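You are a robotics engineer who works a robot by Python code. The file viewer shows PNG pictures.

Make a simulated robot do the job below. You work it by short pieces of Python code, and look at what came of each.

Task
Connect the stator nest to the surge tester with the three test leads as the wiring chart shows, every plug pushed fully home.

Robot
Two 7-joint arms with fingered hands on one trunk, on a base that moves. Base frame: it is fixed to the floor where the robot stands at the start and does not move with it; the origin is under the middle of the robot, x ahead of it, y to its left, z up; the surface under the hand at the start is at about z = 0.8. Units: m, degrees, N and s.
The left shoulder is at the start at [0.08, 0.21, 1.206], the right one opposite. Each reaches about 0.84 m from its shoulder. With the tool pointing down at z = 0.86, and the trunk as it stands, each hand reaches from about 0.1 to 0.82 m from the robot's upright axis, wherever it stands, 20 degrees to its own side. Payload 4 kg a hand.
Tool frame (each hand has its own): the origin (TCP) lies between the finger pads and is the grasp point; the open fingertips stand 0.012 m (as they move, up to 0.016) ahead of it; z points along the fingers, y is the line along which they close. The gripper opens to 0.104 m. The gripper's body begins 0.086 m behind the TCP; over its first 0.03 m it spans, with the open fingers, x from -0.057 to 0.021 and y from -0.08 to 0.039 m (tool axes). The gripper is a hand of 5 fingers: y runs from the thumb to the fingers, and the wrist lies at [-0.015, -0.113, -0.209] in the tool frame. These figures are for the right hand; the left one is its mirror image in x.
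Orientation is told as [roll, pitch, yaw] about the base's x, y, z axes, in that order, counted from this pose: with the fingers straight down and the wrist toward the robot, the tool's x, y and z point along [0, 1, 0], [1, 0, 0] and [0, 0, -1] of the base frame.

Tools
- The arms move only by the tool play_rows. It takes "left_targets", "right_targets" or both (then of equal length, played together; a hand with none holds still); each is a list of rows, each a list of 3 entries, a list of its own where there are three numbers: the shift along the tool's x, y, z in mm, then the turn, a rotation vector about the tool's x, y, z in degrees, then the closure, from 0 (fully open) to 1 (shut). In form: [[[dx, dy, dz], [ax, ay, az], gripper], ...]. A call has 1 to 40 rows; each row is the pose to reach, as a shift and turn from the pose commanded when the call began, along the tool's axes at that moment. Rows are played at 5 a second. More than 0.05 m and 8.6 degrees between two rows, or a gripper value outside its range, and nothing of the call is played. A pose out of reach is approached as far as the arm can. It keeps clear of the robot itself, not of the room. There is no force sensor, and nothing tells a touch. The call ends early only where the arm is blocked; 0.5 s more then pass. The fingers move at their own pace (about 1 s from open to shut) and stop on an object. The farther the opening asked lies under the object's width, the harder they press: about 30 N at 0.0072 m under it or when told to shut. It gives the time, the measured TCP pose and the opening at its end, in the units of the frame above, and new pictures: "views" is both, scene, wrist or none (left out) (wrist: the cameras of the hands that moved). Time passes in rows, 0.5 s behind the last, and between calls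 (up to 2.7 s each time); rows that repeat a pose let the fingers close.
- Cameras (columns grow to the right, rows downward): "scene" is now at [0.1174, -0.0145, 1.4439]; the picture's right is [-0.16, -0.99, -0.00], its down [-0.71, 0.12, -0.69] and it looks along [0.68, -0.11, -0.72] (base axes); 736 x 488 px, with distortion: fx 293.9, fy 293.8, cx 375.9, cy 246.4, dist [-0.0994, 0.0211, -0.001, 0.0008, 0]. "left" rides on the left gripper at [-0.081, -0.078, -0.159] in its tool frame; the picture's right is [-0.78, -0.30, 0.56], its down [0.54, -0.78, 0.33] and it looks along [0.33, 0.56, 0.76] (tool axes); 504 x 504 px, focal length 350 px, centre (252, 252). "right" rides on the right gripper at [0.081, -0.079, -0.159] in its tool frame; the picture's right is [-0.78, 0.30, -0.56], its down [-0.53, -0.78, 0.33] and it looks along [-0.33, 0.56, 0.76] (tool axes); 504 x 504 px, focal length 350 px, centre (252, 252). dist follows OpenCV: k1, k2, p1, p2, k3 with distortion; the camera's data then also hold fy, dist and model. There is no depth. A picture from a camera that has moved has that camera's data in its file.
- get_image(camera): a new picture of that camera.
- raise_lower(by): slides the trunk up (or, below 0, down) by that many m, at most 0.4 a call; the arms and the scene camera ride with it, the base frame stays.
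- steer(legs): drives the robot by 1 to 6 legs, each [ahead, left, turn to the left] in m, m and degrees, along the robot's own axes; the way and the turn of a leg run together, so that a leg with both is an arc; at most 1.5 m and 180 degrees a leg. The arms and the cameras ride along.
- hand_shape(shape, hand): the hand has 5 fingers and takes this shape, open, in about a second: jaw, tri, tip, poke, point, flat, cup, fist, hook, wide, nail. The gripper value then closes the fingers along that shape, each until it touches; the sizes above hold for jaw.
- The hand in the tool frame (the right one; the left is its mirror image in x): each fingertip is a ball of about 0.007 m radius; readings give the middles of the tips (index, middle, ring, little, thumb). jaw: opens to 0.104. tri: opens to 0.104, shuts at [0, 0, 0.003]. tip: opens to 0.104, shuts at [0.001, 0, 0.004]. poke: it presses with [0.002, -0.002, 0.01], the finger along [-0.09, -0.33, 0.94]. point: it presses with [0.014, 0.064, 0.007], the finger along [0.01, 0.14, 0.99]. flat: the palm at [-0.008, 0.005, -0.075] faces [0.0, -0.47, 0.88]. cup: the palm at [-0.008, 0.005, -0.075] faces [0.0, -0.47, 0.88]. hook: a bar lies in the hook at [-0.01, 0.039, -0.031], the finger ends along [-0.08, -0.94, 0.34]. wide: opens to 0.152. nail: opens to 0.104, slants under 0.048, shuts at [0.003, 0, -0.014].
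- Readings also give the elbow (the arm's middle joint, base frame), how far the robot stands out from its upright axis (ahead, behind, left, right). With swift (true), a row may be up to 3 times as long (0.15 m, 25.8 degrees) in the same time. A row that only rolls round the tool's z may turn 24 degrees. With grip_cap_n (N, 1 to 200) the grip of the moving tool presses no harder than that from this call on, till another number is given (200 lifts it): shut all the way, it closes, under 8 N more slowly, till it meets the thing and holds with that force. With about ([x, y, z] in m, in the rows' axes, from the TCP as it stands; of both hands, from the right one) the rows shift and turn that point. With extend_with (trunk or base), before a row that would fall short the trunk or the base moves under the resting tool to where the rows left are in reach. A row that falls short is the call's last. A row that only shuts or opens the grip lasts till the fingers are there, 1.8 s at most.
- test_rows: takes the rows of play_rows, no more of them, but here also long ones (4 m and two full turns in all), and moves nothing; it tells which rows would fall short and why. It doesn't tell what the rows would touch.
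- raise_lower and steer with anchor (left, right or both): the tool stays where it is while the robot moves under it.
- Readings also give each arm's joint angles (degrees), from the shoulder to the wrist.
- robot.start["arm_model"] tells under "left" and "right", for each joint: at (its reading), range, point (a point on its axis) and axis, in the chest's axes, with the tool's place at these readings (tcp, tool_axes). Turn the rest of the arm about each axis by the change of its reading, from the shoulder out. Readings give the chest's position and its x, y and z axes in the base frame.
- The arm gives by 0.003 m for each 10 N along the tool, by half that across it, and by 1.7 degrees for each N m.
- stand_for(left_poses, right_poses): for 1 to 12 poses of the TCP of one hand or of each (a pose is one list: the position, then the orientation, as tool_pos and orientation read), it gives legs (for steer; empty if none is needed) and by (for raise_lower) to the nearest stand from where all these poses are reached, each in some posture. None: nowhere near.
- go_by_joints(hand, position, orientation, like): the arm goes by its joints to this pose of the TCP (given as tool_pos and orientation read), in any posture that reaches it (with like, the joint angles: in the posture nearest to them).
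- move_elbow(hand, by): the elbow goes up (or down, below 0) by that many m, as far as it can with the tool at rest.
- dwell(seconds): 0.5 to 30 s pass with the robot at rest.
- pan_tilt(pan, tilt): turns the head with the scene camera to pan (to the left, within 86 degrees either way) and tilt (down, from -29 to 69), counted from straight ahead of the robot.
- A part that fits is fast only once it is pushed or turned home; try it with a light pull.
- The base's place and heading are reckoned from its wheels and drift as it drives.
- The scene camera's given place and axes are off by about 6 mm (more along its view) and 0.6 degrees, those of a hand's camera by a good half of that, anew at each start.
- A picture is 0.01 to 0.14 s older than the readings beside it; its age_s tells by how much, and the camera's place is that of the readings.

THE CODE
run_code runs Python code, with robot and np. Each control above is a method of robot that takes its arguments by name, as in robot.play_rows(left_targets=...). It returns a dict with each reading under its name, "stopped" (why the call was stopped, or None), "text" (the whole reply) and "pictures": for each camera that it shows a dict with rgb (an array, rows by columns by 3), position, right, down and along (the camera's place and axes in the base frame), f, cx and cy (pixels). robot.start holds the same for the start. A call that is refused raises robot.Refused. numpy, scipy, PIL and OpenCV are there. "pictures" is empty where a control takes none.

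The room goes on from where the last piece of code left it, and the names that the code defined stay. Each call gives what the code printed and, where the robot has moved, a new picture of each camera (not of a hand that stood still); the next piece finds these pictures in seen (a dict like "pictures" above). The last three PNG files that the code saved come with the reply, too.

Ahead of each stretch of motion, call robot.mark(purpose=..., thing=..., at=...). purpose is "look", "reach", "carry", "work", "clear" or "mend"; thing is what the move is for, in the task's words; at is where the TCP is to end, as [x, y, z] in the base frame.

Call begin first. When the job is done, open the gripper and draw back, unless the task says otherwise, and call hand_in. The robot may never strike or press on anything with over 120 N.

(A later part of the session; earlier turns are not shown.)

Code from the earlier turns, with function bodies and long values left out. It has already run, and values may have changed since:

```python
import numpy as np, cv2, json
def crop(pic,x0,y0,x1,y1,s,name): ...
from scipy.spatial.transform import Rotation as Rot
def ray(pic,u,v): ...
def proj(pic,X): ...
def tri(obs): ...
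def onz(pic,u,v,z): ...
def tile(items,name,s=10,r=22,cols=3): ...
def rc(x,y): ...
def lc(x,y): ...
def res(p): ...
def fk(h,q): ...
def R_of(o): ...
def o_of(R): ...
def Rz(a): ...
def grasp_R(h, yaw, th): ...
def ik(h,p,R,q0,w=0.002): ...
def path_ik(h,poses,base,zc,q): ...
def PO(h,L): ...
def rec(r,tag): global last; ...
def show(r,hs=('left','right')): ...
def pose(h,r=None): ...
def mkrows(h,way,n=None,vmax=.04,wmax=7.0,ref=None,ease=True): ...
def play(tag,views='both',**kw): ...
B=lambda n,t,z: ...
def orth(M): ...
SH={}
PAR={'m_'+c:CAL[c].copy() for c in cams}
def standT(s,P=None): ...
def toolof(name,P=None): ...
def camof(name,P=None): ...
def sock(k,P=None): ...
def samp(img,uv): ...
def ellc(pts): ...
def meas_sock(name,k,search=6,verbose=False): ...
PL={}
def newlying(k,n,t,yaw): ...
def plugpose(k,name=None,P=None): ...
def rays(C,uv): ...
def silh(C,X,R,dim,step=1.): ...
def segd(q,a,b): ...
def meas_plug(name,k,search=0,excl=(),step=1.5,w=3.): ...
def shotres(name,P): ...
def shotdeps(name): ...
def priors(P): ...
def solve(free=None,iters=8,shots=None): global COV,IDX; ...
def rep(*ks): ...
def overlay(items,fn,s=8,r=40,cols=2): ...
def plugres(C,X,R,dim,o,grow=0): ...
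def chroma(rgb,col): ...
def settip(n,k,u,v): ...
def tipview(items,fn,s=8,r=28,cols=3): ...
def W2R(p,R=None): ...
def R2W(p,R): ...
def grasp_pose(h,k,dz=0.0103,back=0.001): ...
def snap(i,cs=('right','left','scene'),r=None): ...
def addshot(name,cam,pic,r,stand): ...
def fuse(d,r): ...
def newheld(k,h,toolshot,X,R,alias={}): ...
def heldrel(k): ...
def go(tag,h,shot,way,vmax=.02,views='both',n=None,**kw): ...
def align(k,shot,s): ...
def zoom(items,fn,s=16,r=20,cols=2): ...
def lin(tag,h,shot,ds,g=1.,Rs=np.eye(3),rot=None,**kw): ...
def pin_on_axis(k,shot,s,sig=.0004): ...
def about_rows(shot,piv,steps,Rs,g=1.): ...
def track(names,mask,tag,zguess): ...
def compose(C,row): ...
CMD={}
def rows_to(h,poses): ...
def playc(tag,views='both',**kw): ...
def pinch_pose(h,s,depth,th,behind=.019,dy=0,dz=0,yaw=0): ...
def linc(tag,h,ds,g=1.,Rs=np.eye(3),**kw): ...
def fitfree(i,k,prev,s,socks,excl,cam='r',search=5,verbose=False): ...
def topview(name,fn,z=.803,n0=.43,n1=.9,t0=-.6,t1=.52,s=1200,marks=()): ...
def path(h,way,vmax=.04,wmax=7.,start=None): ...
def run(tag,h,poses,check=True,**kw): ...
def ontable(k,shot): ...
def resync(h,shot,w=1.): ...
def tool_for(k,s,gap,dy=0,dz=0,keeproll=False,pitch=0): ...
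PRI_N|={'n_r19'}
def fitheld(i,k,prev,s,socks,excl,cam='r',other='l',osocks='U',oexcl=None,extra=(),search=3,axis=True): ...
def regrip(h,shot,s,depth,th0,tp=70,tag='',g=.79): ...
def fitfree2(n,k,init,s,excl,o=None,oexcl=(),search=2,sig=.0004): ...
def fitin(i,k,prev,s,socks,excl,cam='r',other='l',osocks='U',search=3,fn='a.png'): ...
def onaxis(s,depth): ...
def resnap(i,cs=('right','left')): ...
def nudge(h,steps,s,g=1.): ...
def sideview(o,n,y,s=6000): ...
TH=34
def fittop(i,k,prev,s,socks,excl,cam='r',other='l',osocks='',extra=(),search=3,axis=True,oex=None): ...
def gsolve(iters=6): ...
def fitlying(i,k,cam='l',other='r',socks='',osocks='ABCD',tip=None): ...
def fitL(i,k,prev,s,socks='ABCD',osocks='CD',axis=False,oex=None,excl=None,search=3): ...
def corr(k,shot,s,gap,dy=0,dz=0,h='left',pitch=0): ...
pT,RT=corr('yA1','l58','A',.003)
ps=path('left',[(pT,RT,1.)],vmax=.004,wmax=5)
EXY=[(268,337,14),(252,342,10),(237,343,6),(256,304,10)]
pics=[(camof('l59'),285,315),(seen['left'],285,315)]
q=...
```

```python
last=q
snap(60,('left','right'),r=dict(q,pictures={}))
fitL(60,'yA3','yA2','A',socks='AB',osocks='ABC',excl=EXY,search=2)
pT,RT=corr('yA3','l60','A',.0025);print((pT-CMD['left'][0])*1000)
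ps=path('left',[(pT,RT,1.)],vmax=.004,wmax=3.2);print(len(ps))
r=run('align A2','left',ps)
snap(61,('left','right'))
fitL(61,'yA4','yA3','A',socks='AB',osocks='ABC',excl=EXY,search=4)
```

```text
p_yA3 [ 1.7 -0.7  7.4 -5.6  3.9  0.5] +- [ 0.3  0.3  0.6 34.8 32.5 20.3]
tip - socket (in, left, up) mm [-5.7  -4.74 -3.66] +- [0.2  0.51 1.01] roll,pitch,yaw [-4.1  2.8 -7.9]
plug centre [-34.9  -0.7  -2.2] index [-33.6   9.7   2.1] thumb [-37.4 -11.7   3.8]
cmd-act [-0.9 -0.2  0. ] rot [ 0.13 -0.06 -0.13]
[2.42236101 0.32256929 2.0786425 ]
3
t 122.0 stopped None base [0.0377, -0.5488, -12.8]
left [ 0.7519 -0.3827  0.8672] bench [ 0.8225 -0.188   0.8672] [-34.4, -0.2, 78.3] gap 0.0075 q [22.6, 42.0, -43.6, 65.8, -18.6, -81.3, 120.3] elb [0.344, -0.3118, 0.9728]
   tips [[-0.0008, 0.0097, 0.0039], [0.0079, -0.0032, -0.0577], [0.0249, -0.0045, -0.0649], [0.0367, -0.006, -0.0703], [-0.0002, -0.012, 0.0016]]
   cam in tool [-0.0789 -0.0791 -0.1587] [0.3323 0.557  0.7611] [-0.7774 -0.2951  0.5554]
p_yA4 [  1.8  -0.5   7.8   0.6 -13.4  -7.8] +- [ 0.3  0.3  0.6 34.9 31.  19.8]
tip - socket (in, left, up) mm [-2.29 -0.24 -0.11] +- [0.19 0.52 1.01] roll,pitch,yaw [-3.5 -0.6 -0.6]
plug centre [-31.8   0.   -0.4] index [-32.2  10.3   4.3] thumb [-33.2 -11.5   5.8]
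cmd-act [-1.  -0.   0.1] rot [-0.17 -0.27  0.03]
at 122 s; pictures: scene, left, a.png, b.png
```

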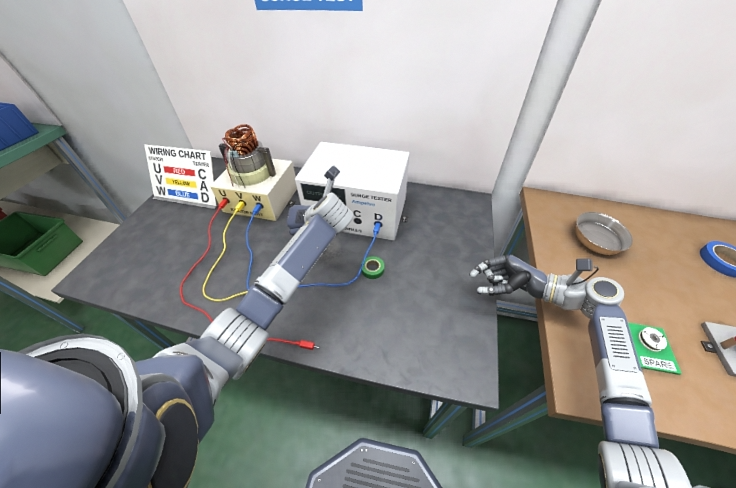

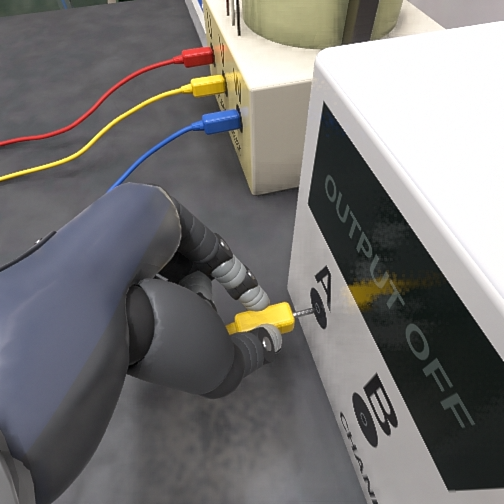

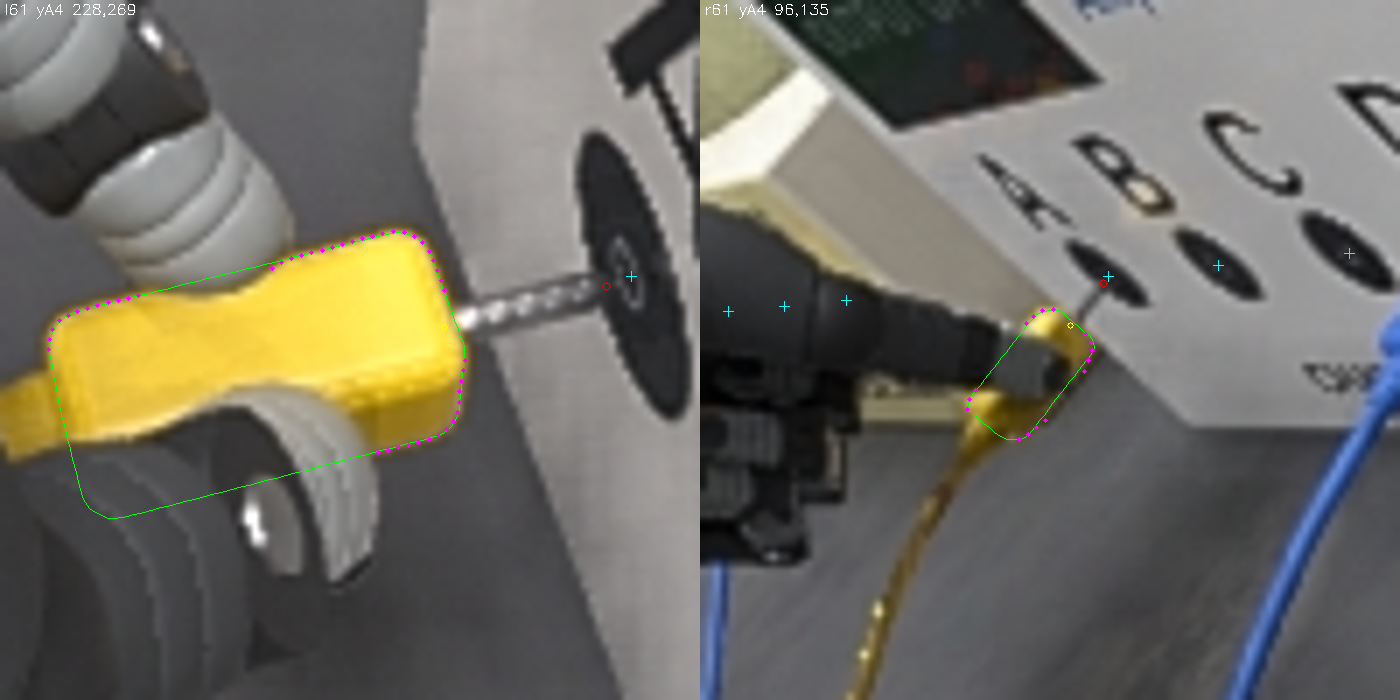

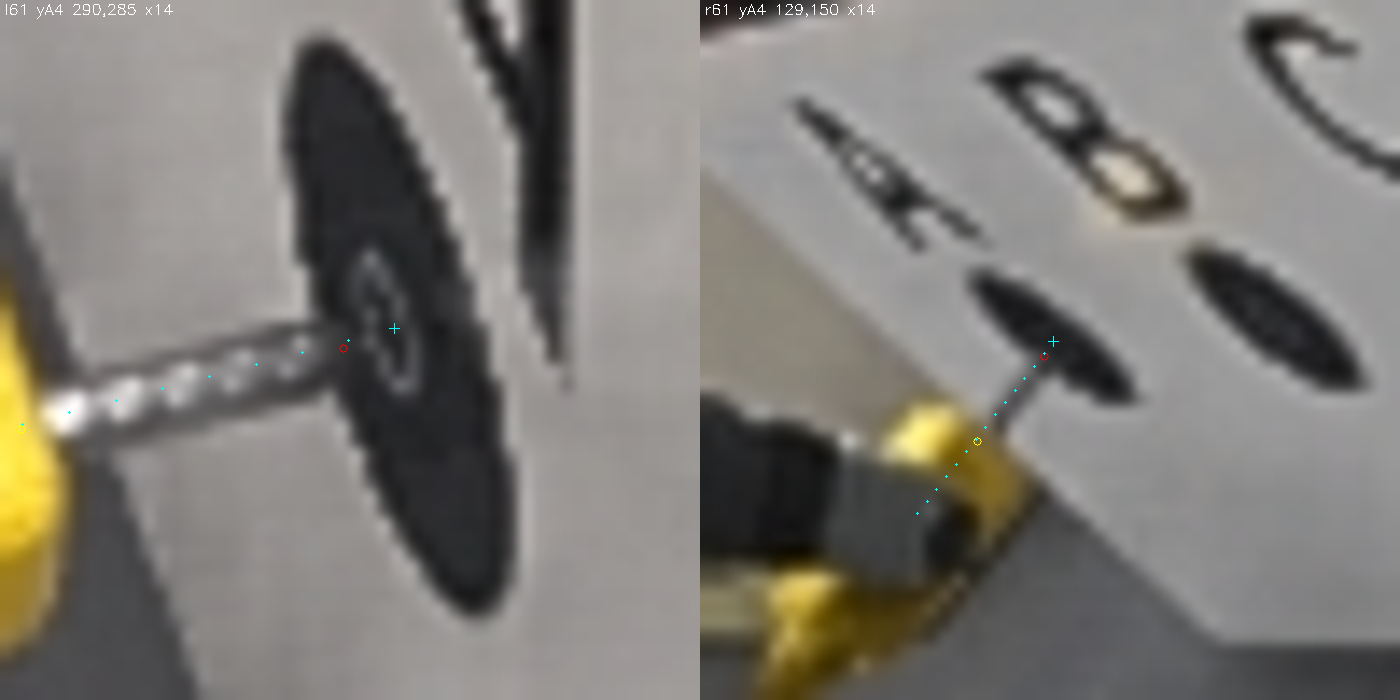

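```python
ps=nudge('left',[(3.5,.1,.3,0,0),(8.5,.1,.3,0,0)],'A')
r=run('enter A','left',ps)
snap(62,('left','right'))
fitL(62,'yA5','yA4','A',socks='B',osocks='BC',excl=EXY,search=3)
```

```text
t 122.6 stopped None base [0.0377, -0.5487, -12.8]
left [ 0.7576 -0.3824  0.8686] bench [ 0.8279 -0.1863  0.8686] [-34.5, -0.2, 78.4] gap 0.0075 q [21.6, 43.4, -43.1, 63.5, -18.1, -80.5, 120.5] elb [0.3488, -0.3159, 0.9806]
   tips [[-0.0008, 0.0097, 0.0039], [0.0079, -0.0032, -0.0577], [0.0249, -0.0045, -0.0649], [0.0367, -0.006, -0.0703], [0.0014, -0.0124, 0.0014]]
   cam in tool [-0.0789 -0.0792 -0.1565] [0.3356 0.5571 0.7596] [-0.7752 -0.2947  0.5587]
p_yA5 [  2.7  -0.4   7.6   5.8   9.1 -32.9] +- [ 0.3  0.4  0.8 35.9 31.9 20.3]
tip - socket (in, left, up) mm [3.46 0.44 0.35] +- [0.23 0.55 1.03] roll,pitch,yaw [-3.2 -0.1 -2.3]
plug centre [-26.1   1.6   0.3] index [-25.7  11.7   5.3] thumb [-28.  -10.5   6. ]
cmd-act [ 0.9 -1.4 -0.6] rot [-0.17 -0.28 -0.1 ]
at 123 s; pictures: scene, left, a.png, b.png
```

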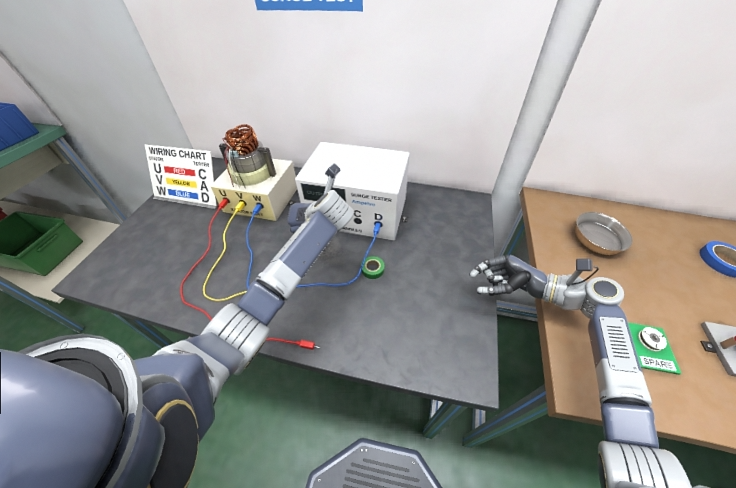

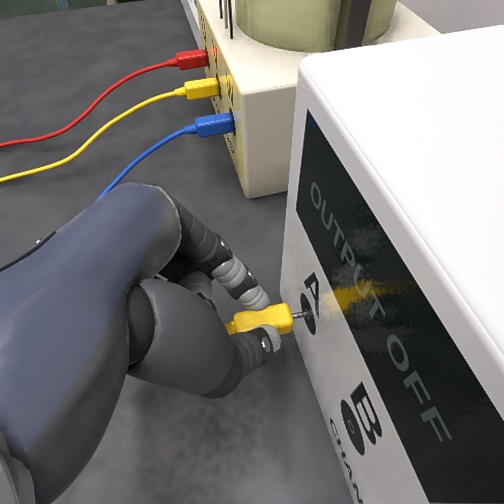

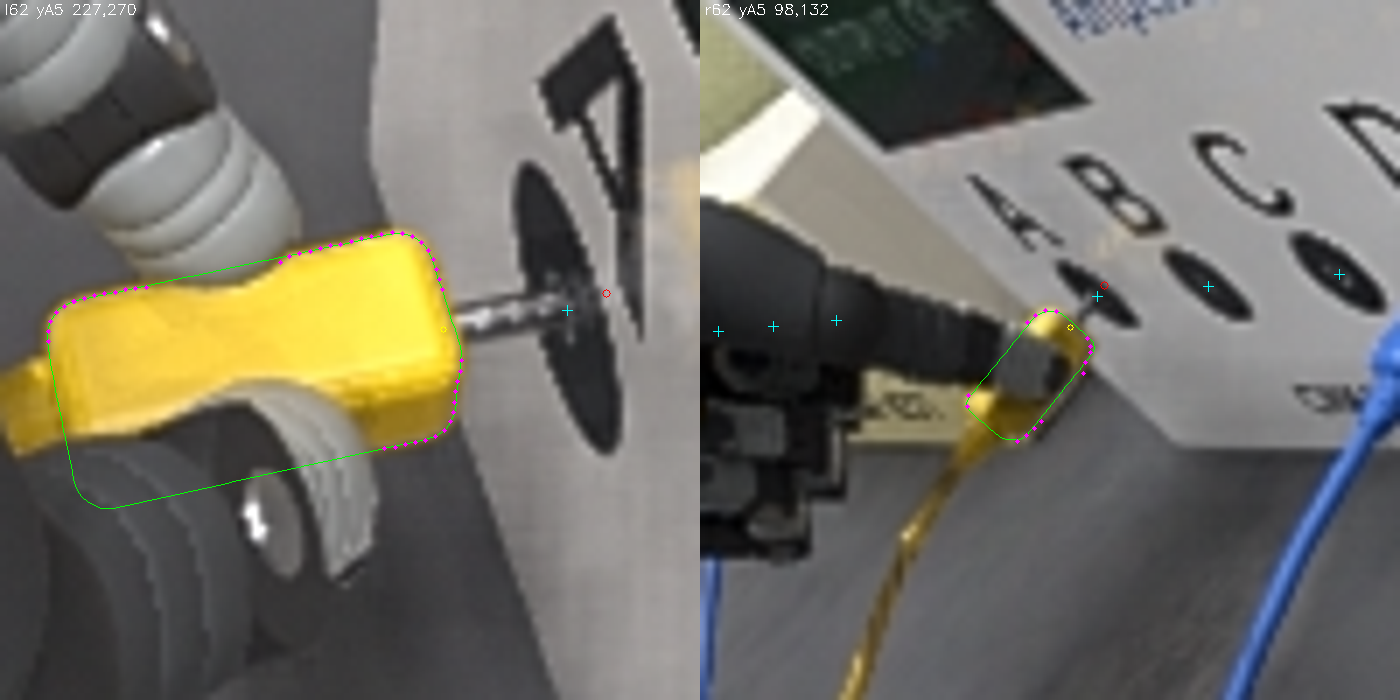

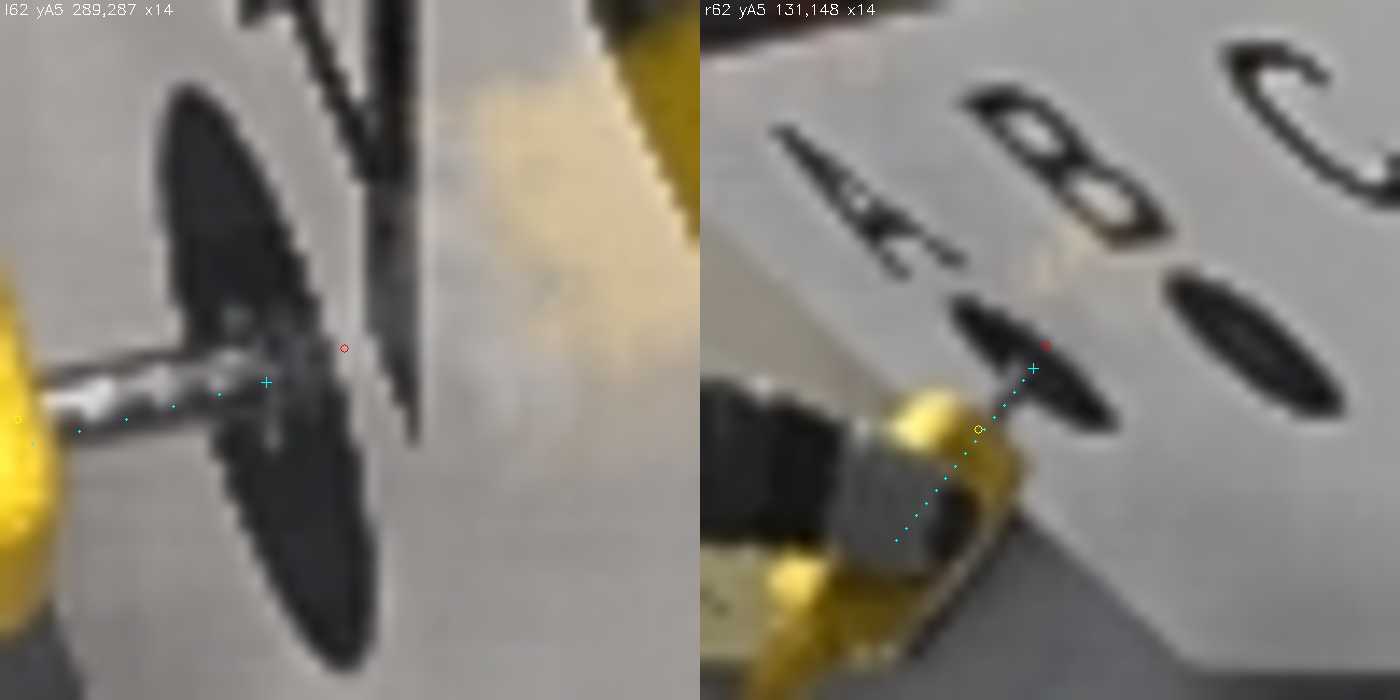

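```python
ps=nudge('left',[(1,-1.5,-.3,0,0),(5,-2.0,-.4,0,0)],'A')
r=run('push A 1','left',ps)
snap(63,('left','right'))
fitL(63,'yA6','yA5','A',socks='B',osocks='BC',excl=EXY,search=3,axis=True)
```

```text
t 123.3 stopped None base [0.0377, -0.5487, -12.8]
left [ 0.7609 -0.3848  0.8673] bench [ 0.8317 -0.1878  0.8673] [-34.5, -0.2, 78.5] gap 0.0075 q [20.8, 44.1, -42.9, 62.1, -18.0, -80.3, 121.0] elb [0.3577, -0.318, 0.9804]
   tips [[-0.0008, 0.0097, 0.0039], [0.0079, -0.0032, -0.0577], [0.0249, -0.0045, -0.0649], [0.0367, -0.006, -0.0703], [0.0002, -0.0115, 0.0017]]
   cam in tool [-0.081  -0.081  -0.1567] [0.3359 0.5569 0.7597] [-0.7745 -0.2959  0.5592]
p_yA6 [  2.2  -0.4   7.3   5.4 -13.1  42.7] +- [ 0.3  0.4  0.7 34.  23.7 16.2]
tip - socket (in, left, up) mm [7.32 0.12 0.17] +- [0.21 0.34 0.52] roll,pitch,yaw [-2.9 -0.7  0.2]
plug centre [-22.2   0.   -0.2] index [-22.1  10.1   4.4] thumb [-23.3 -11.2   5.5]
cmd-act [ 2.3 -1.8 -0.1] rot [-0.17 -0.32 -0.15]
at 123 s; pictures: scene, left, a.png, b.png
```

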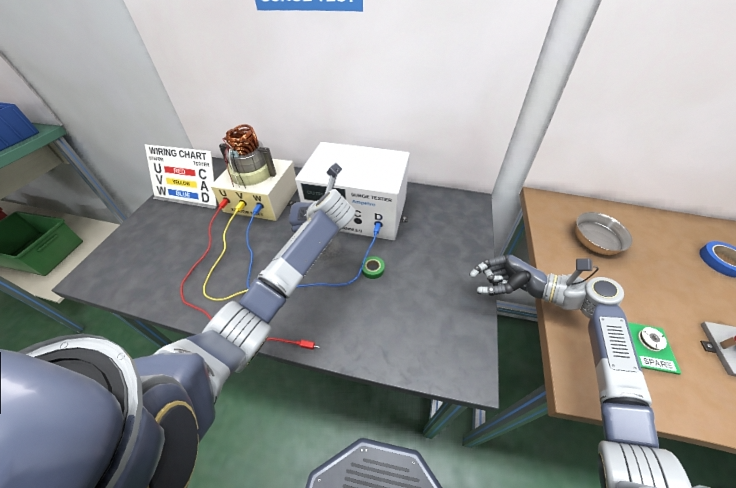

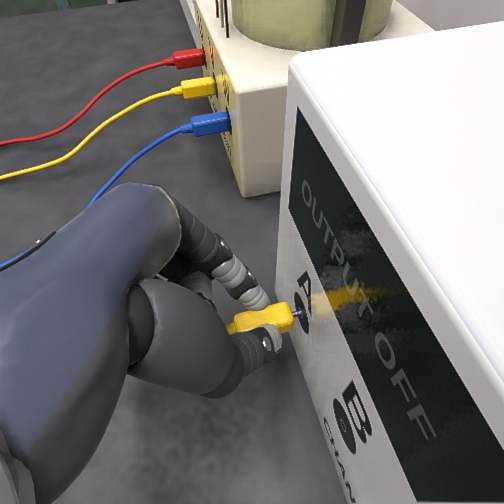

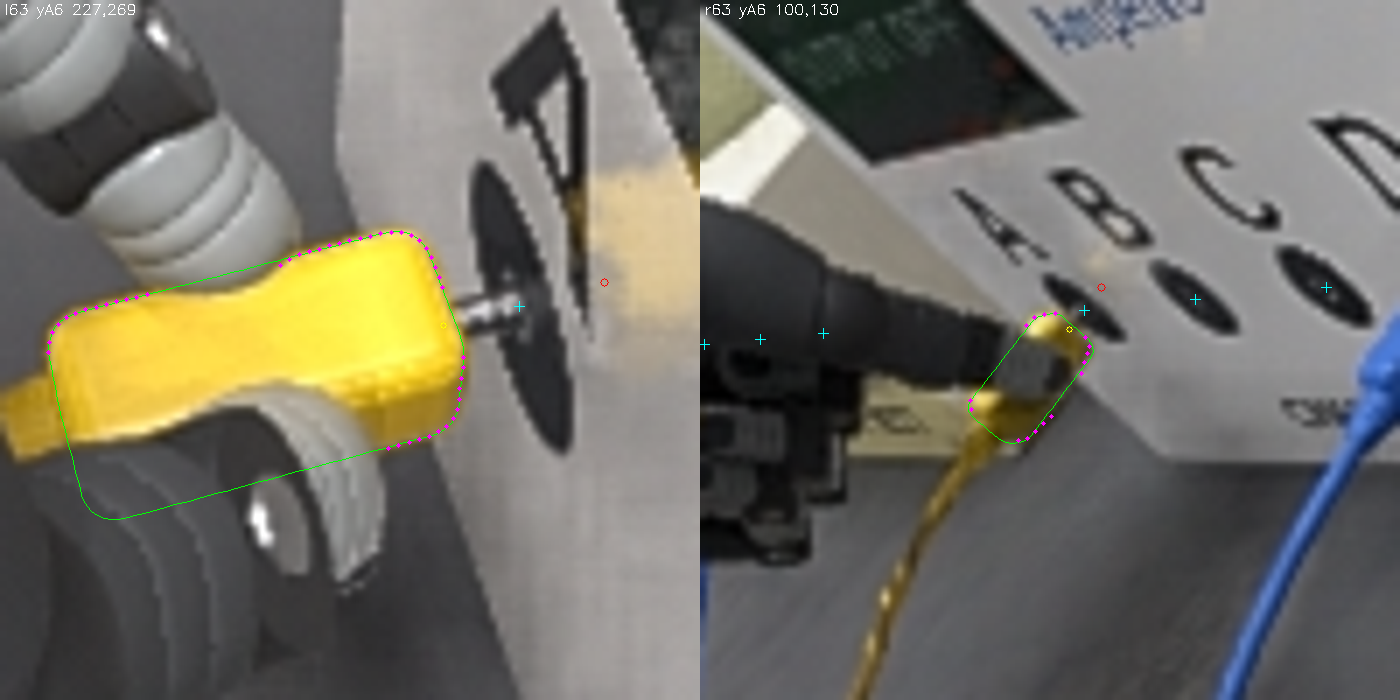

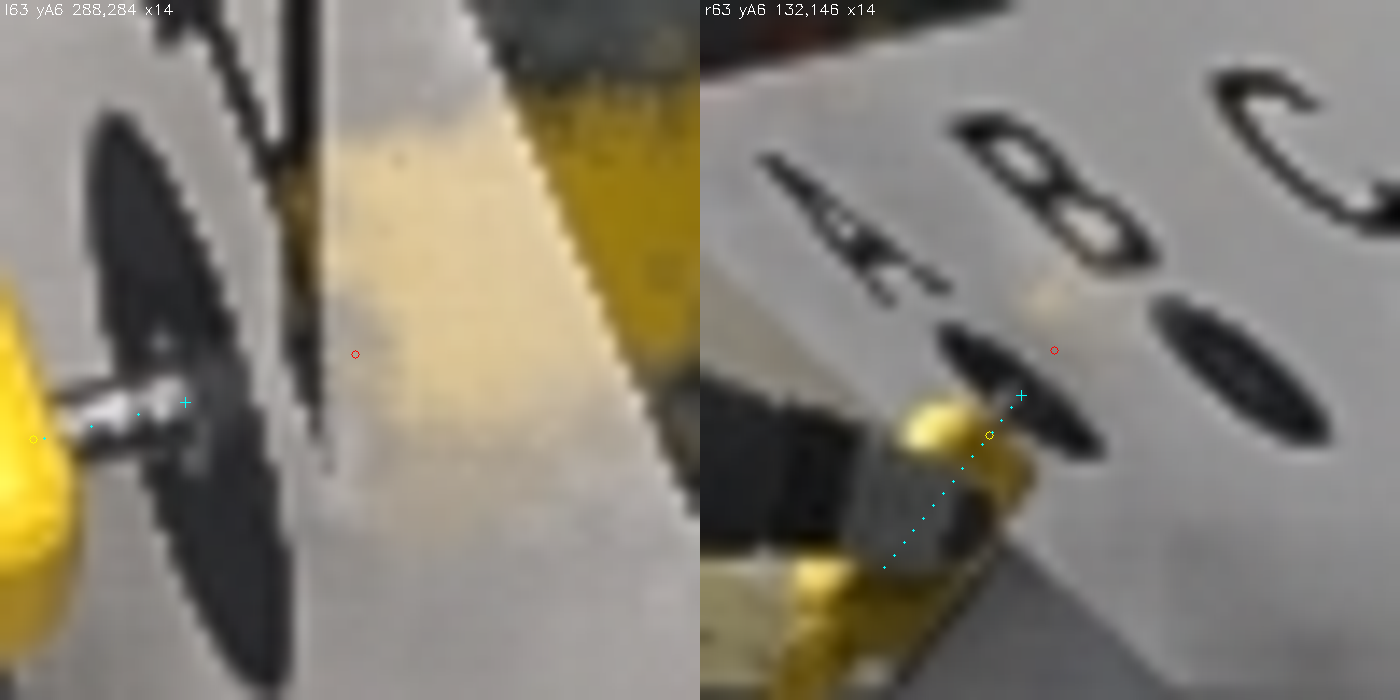

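```python
ps=nudge('left',[(3.5,-.8,-.1,0,0),(7,-1.5,-.3,0,0)],'A')
r=run('push A 2','left',ps)
snap(64,('left','right'))
fitL(64,'yA7','yA6','A',socks='B',osocks='BC',excl=EXY,search=3,axis=True)
```

```text
t 124.2 stopped None base [0.0377, -0.5487, -12.8]
left [ 0.7661 -0.386   0.8678] bench [ 0.8371 -0.1877  0.8678] [-34.2, -0.3, 78.7] gap 0.0079 q [19.7, 45.4, -42.5, 59.7, -17.6, -79.7, 121.4] elb [0.3608, -0.32, 0.9856]
   tips [[-0.0008, 0.0097, 0.0039], [0.0079, -0.0032, -0.0577], [0.0249, -0.0045, -0.0649], [0.0367, -0.006, -0.0703], [0.0002, -0.0115, 0.0017]]
   cam in tool [-0.0811 -0.0795 -0.1573] [0.3354 0.5551 0.7613] [-0.7761 -0.2952  0.557 ]
p_yA7 [  2.8  -0.    7.7  19.7 -18.2 -17.9] +- [ 0.3  0.4  0.7 34.3 26.4 17.4]
tip - socket (in, left, up) mm [12.99  0.17  0.51] +- [0.2  0.39 0.64] roll,pitch,yaw [-1.7 -1.6 -0.6]
plug centre [-16.5   0.5  -0.3] index [-16.1  10.2   4.9] thumb [-17.2 -11.1   6.1]
cmd-act [ 3.3 -3.3 -0.9] rot [-0.19 -0.56 -0.37]
at 124 s; pictures: scene, left, a.png, b.png
```

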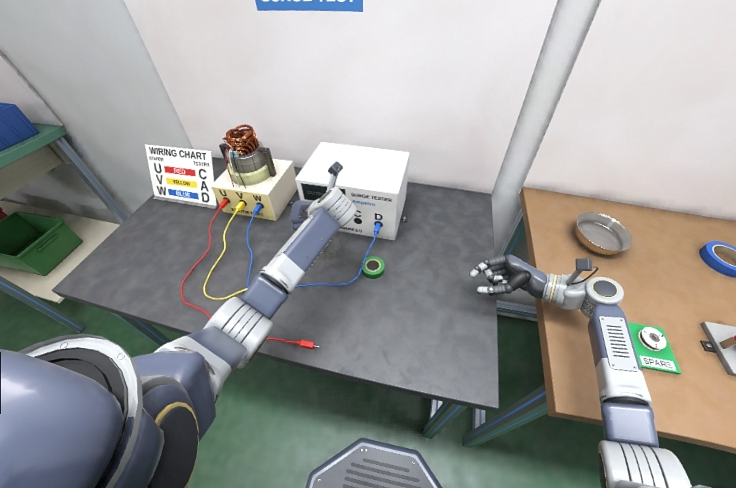

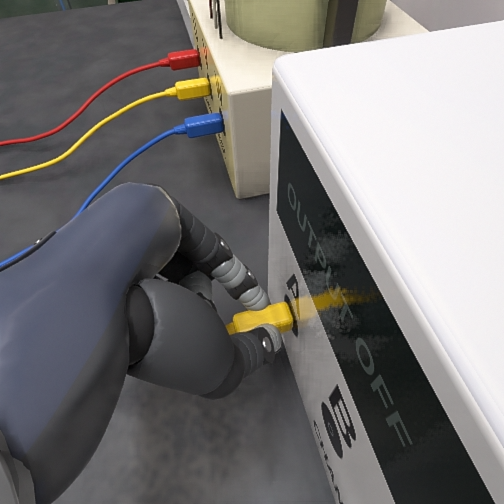

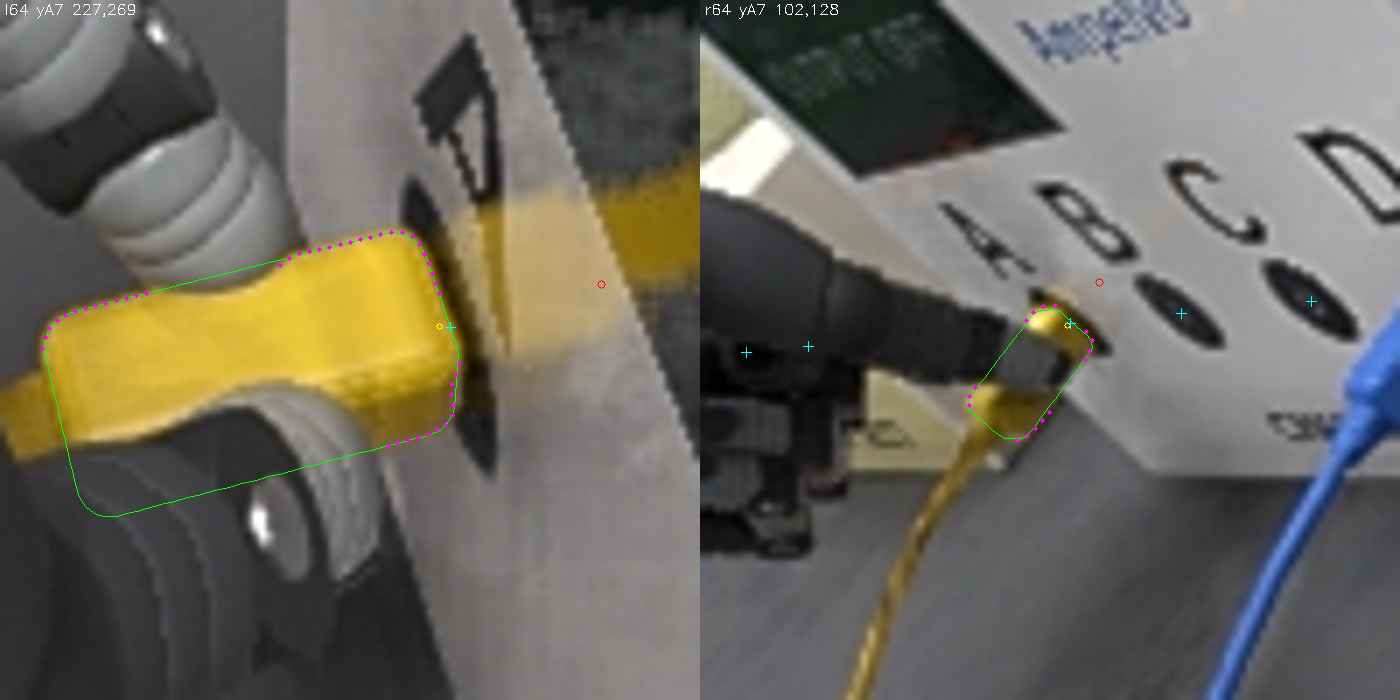

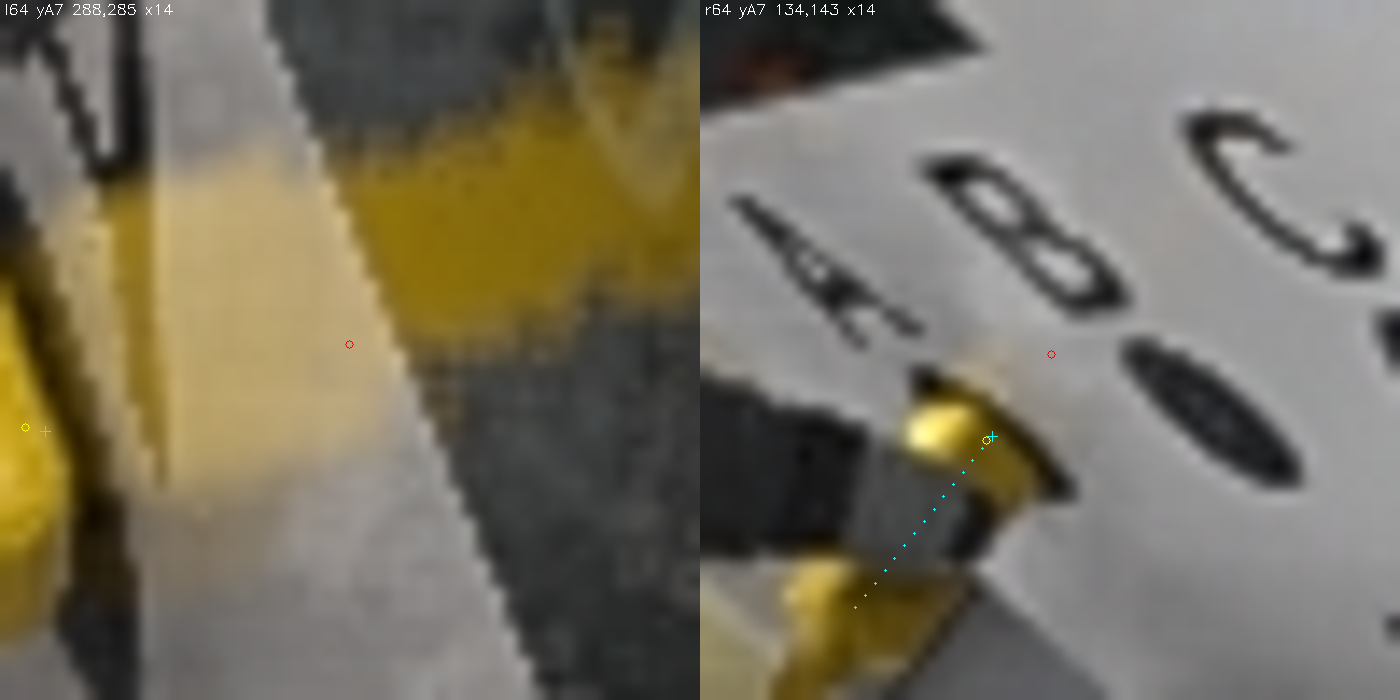

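```python
ps=nudge('left',[(2.2,-.8,-.1,0,0),(3.8,-1.4,-.3,0,0),(-2,1.0,.3,0,0),(-6.3,3.2,.7,0,0)],'A')
robot.mark(purpose='work',thing="press the yellow plug home in A and try it with a light pull",at=W2R(ps[-1][0]).tolist())
r=run('pull A','left',ps)
snap(65,('left','right'))
fitL(65,'yA8','yA7','A',socks='B',osocks='BC',excl=EXY,search=3,axis=True)
```

```text
t 125.6 stopped None base [0.0379, -0.5488, -12.8]
left [ 0.7648 -0.3857  0.8683] bench [ 0.8357 -0.1878  0.8683] [-34.5, -0.2, 78.3] gap 0.0079 q [20.6, 44.4, -42.5, 61.5, -17.9, -79.6, 120.7] elb [0.3551, -0.3176, 0.9843]
   tips [[-0.0008, 0.0097, 0.0039], [0.0079, -0.0032, -0.0577], [0.0249, -0.0045, -0.0649], [0.0367, -0.006, -0.0703], [-0.0006, -0.0138, 0.0018]]
   cam in tool [-0.0817 -0.0793 -0.157 ] [0.3343 0.5567 0.7605] [-0.775  -0.2968  0.558 ]
p_yA8 [ 1.6 -0.3  8.6 -6.1 21.8 12.1] +- [ 0.3  0.4  0.7 32.8 26.5 17.5]
tip - socket (in, left, up) mm [13.33  0.09  0.48] +- [0.21 0.39 0.64] roll,pitch,yaw [-2.1 -0.6 -0.4]
plug centre [-16.2   0.3   0.2] index [-17.3  10.2   5.5] thumb [-17.8 -13.3   7. ]
cmd-act [-1.8 -0.2 -0.8] rot [-0.17 -0.28  0.09]
at 126 s; pictures: scene, a.png, b.png
```

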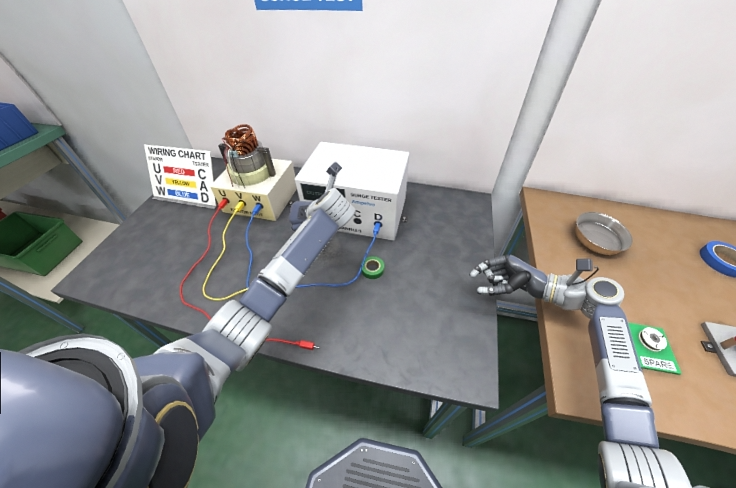

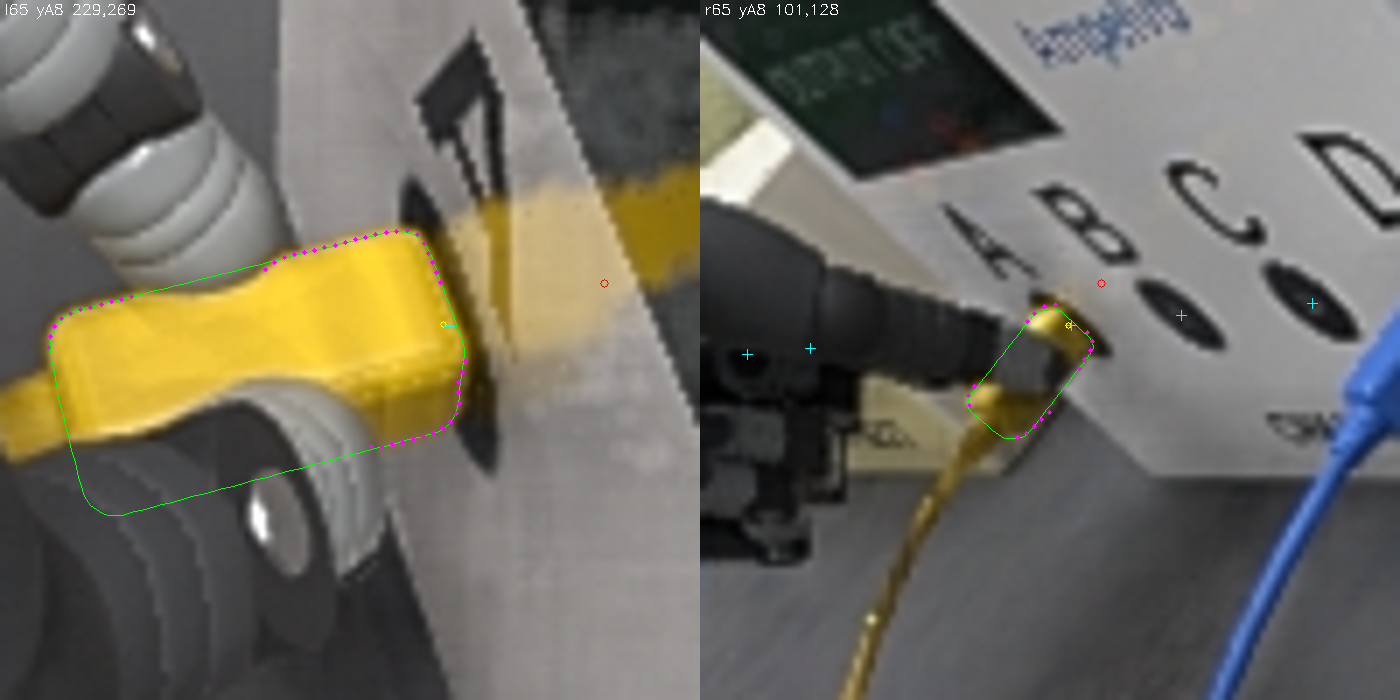

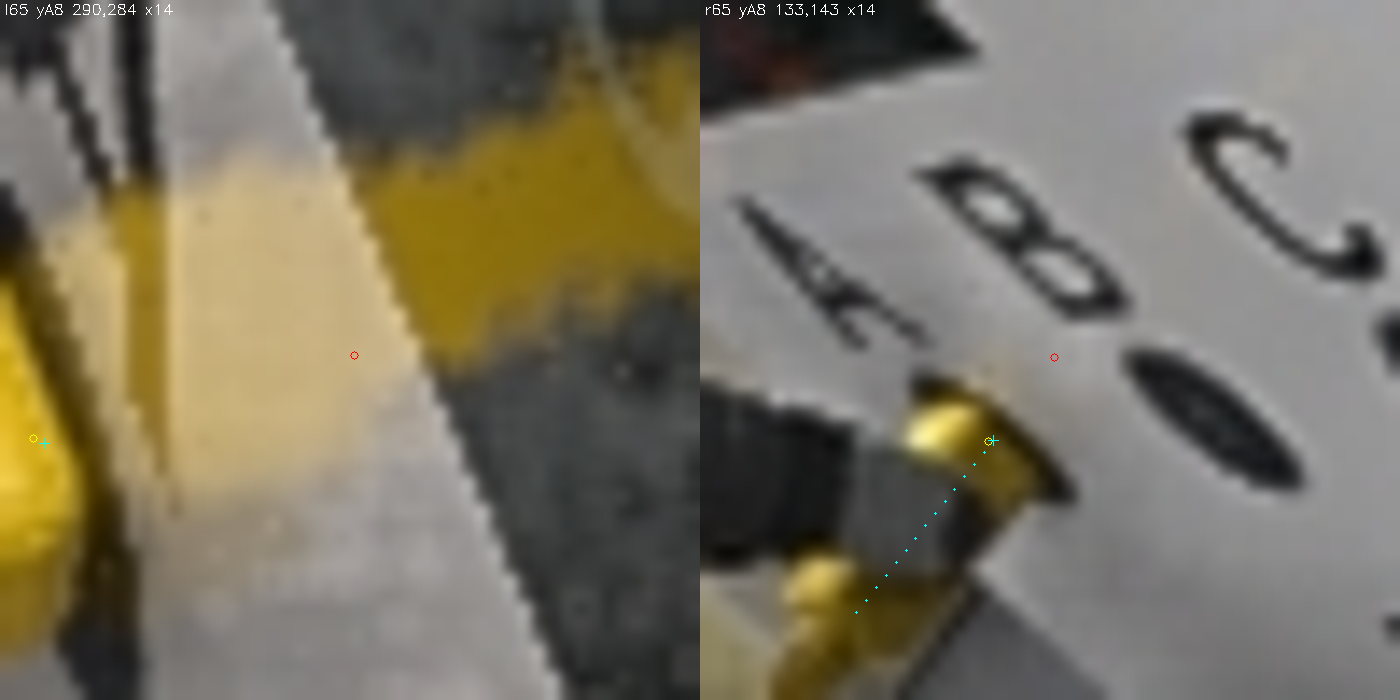

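```python
print(meas_plug('r65','redR',search=3));SH['r65']['plugs'].pop('redR')
pc,Rc=CMD['left']
pg,Rg=grasp_pose('left','redR',dz=.0111,back=.001)
ps0=[(pc+[.001,0,0],Rc,.72)]
way=[(pc+[-.012,0,.026],Rc,.72,.02),
     (np.array([.765,-.19,.902]),grasp_R('left',-10,TH),.72),
     (np.array([.61,-.24,.888]),grasp_R('left',-60,TH),.72),
     (pg+[.014,.005,.04],grasp_R('left',-88,TH),.72),
     (pg+[0,0,.02],Rg,.72,.02)]
ps=path('left',way,vmax=.04,wmax=7.8,start=ps0[0])
print(len(ps));print(np.array([p for p,_,_ in ps]).round(3))
print(robot.test_rows(left_targets=rows_to('left',ps0+ps+[(pg,Rg,.72)]))['text'])
topview('r65','c.png')
```

```text
(30, array([0., 0.]))
15
[[ 0.824 -0.186  0.887]
 [ 0.806 -0.186  0.897]
 [ 0.769 -0.189  0.902]
 [ 0.742 -0.194  0.902]
 [ 0.718 -0.2    0.901]
 [ 0.696 -0.207  0.899]
 [ 0.675 -0.215  0.897]
 [ 0.654 -0.224  0.894]
 [ 0.632 -0.232  0.891]
 [ 0.608 -0.241  0.888]
 [ 0.578 -0.25   0.881]
 [ 0.547 -0.26   0.872]
 [ 0.52  -0.269  0.86 ]
 [ 0.502 -0.274  0.848]
 [ 0.493 -0.278  0.832]]
every row is in reach
left fingertips at the last pose, as now bent (base frame): [[0.425, -0.402, 0.81], [0.422, -0.358, 0.857], [0.424, -0.34, 0.853], [0.426, -0.327, 0.851], [0.402, -0.395, 0.812]]
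at 126 s; pictures: scene, c.png
```

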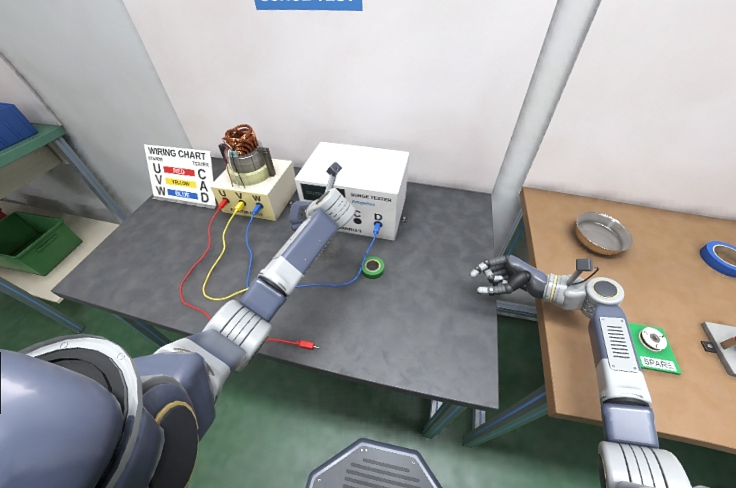

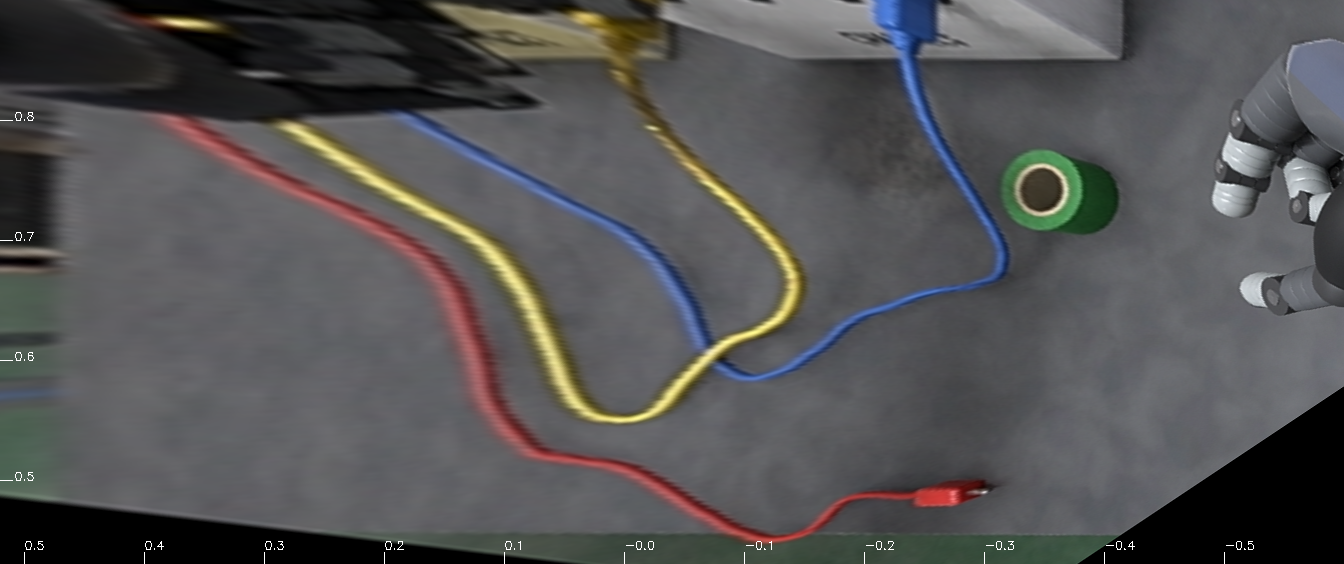

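```python
robot.mark(purpose='clear',thing="let go of the yellow plug in A",at=W2R(ps0[0][0]).tolist())
r=run('release A','left',ps0,views='none')
assert r['left_finger_gap']>.025
robot.mark(purpose='reach',thing="red lead's free plug",at=W2R(pg).tolist())
r=run('to redR','left',ps)
snap(66,('left','right'))
PL['redR2']=('lying',);PAR['p_redR2']=PAR['p_redR'].copy();PRI_N.add('n_l66')
for kk in 'BC': meas_sock('l66',kk,search=4,verbose=True);meas_sock('r66',kk,search=2)
solve(free={'n_l66','n_r66'},shots=['l66','r66'],iters=3)
for it in range(2):
    meas_plug('l66','redR2',search=4 if it==0 else 0,excl=[(271,345,11),(260,349,6)]);meas_plug('r66','redR2',search=1 if it==0 else 0);solve(free={'n_l66','n_r66','p_redR2'},shots=['l66','r66'],iters=4)
rep('p_redR2','n_l66');p,R=toolof('l66');print('cmd-act',(CMD['left'][0]-p)*1000,'height',p[2]-PAR['zt'][0])
print('plug - tcp (bench)',(plugpose('redR2')[0]-p)*1000)
overlay([('l66','redR2'),('r66','redR2')],'a.png',s=7,r=50)
```

```text
t 127.0 stopped None base [0.0377, -0.5487, -12.8]
left [ 0.7667 -0.3871  0.868 ] bench [ 0.8379 -0.1887  0.868 ] [-34.5, -0.2, 78.4] gap 0.0298 q [20.3, 44.7, -42.3, 61.0, -17.8, -79.6, 120.9] elb [0.3601, -0.3199, 0.9811]
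   tips [[0.0001, 0.0213, 0.0035], [0.0091, -0.0036, -0.049], [0.0246, -0.0064, -0.0582], [0.0359, -0.0086, -0.0641], [-0.0015, -0.0232, 0.0025]]
t 131.3 stopped None base [0.0377, -0.5488, -12.8]
left [ 0.4162 -0.3975  0.833 ] bench [ 0.5005 -0.2841  0.833 ] [-34.2, 0.3, -13.7] gap 0.0297 q [80.5, -13.3, -28.8, 113.7, 42.8, -98.9, -33.4] elb [0.1171, -0.4342, 0.9148]
   tips [[0.0001, 0.0213, 0.0035], [0.0091, -0.0041, -0.0476], [0.0248, -0.0071, -0.0564], [0.0358, -0.008, -0.0626], [-0.0014, -0.0221, 0.0031]]
   cam in tool [-0.0805 -0.078  -0.1594] [0.333  0.5556 0.7619] [-0.7759 -0.2975  0.5563]
l66 B [122.88   9.61] off [-0.26 -0.02] grow -0.06 rms 0.04 40
l66 C [180.22   1.12] off [-0.28  0.01] grow -0.16 rms 0.06 39
p_redR2 [  492.5  -281.  -1541.5] +- [0.4 0.5 9. ]
n_l66 [-0.  -0.2  0.1 -0.1  0.4 -0.2] +- [0.5 0.5 0.5 1.8 1.3 1.4]
cmd-act [-0.36332449 -0.12828099 -1.2120461 ] height 0.032306478630540925
plug - tcp (bench) [ -0.5072809   -3.24359352 -25.25281623]
at 131 s; pictures: scene, left, a.png
```

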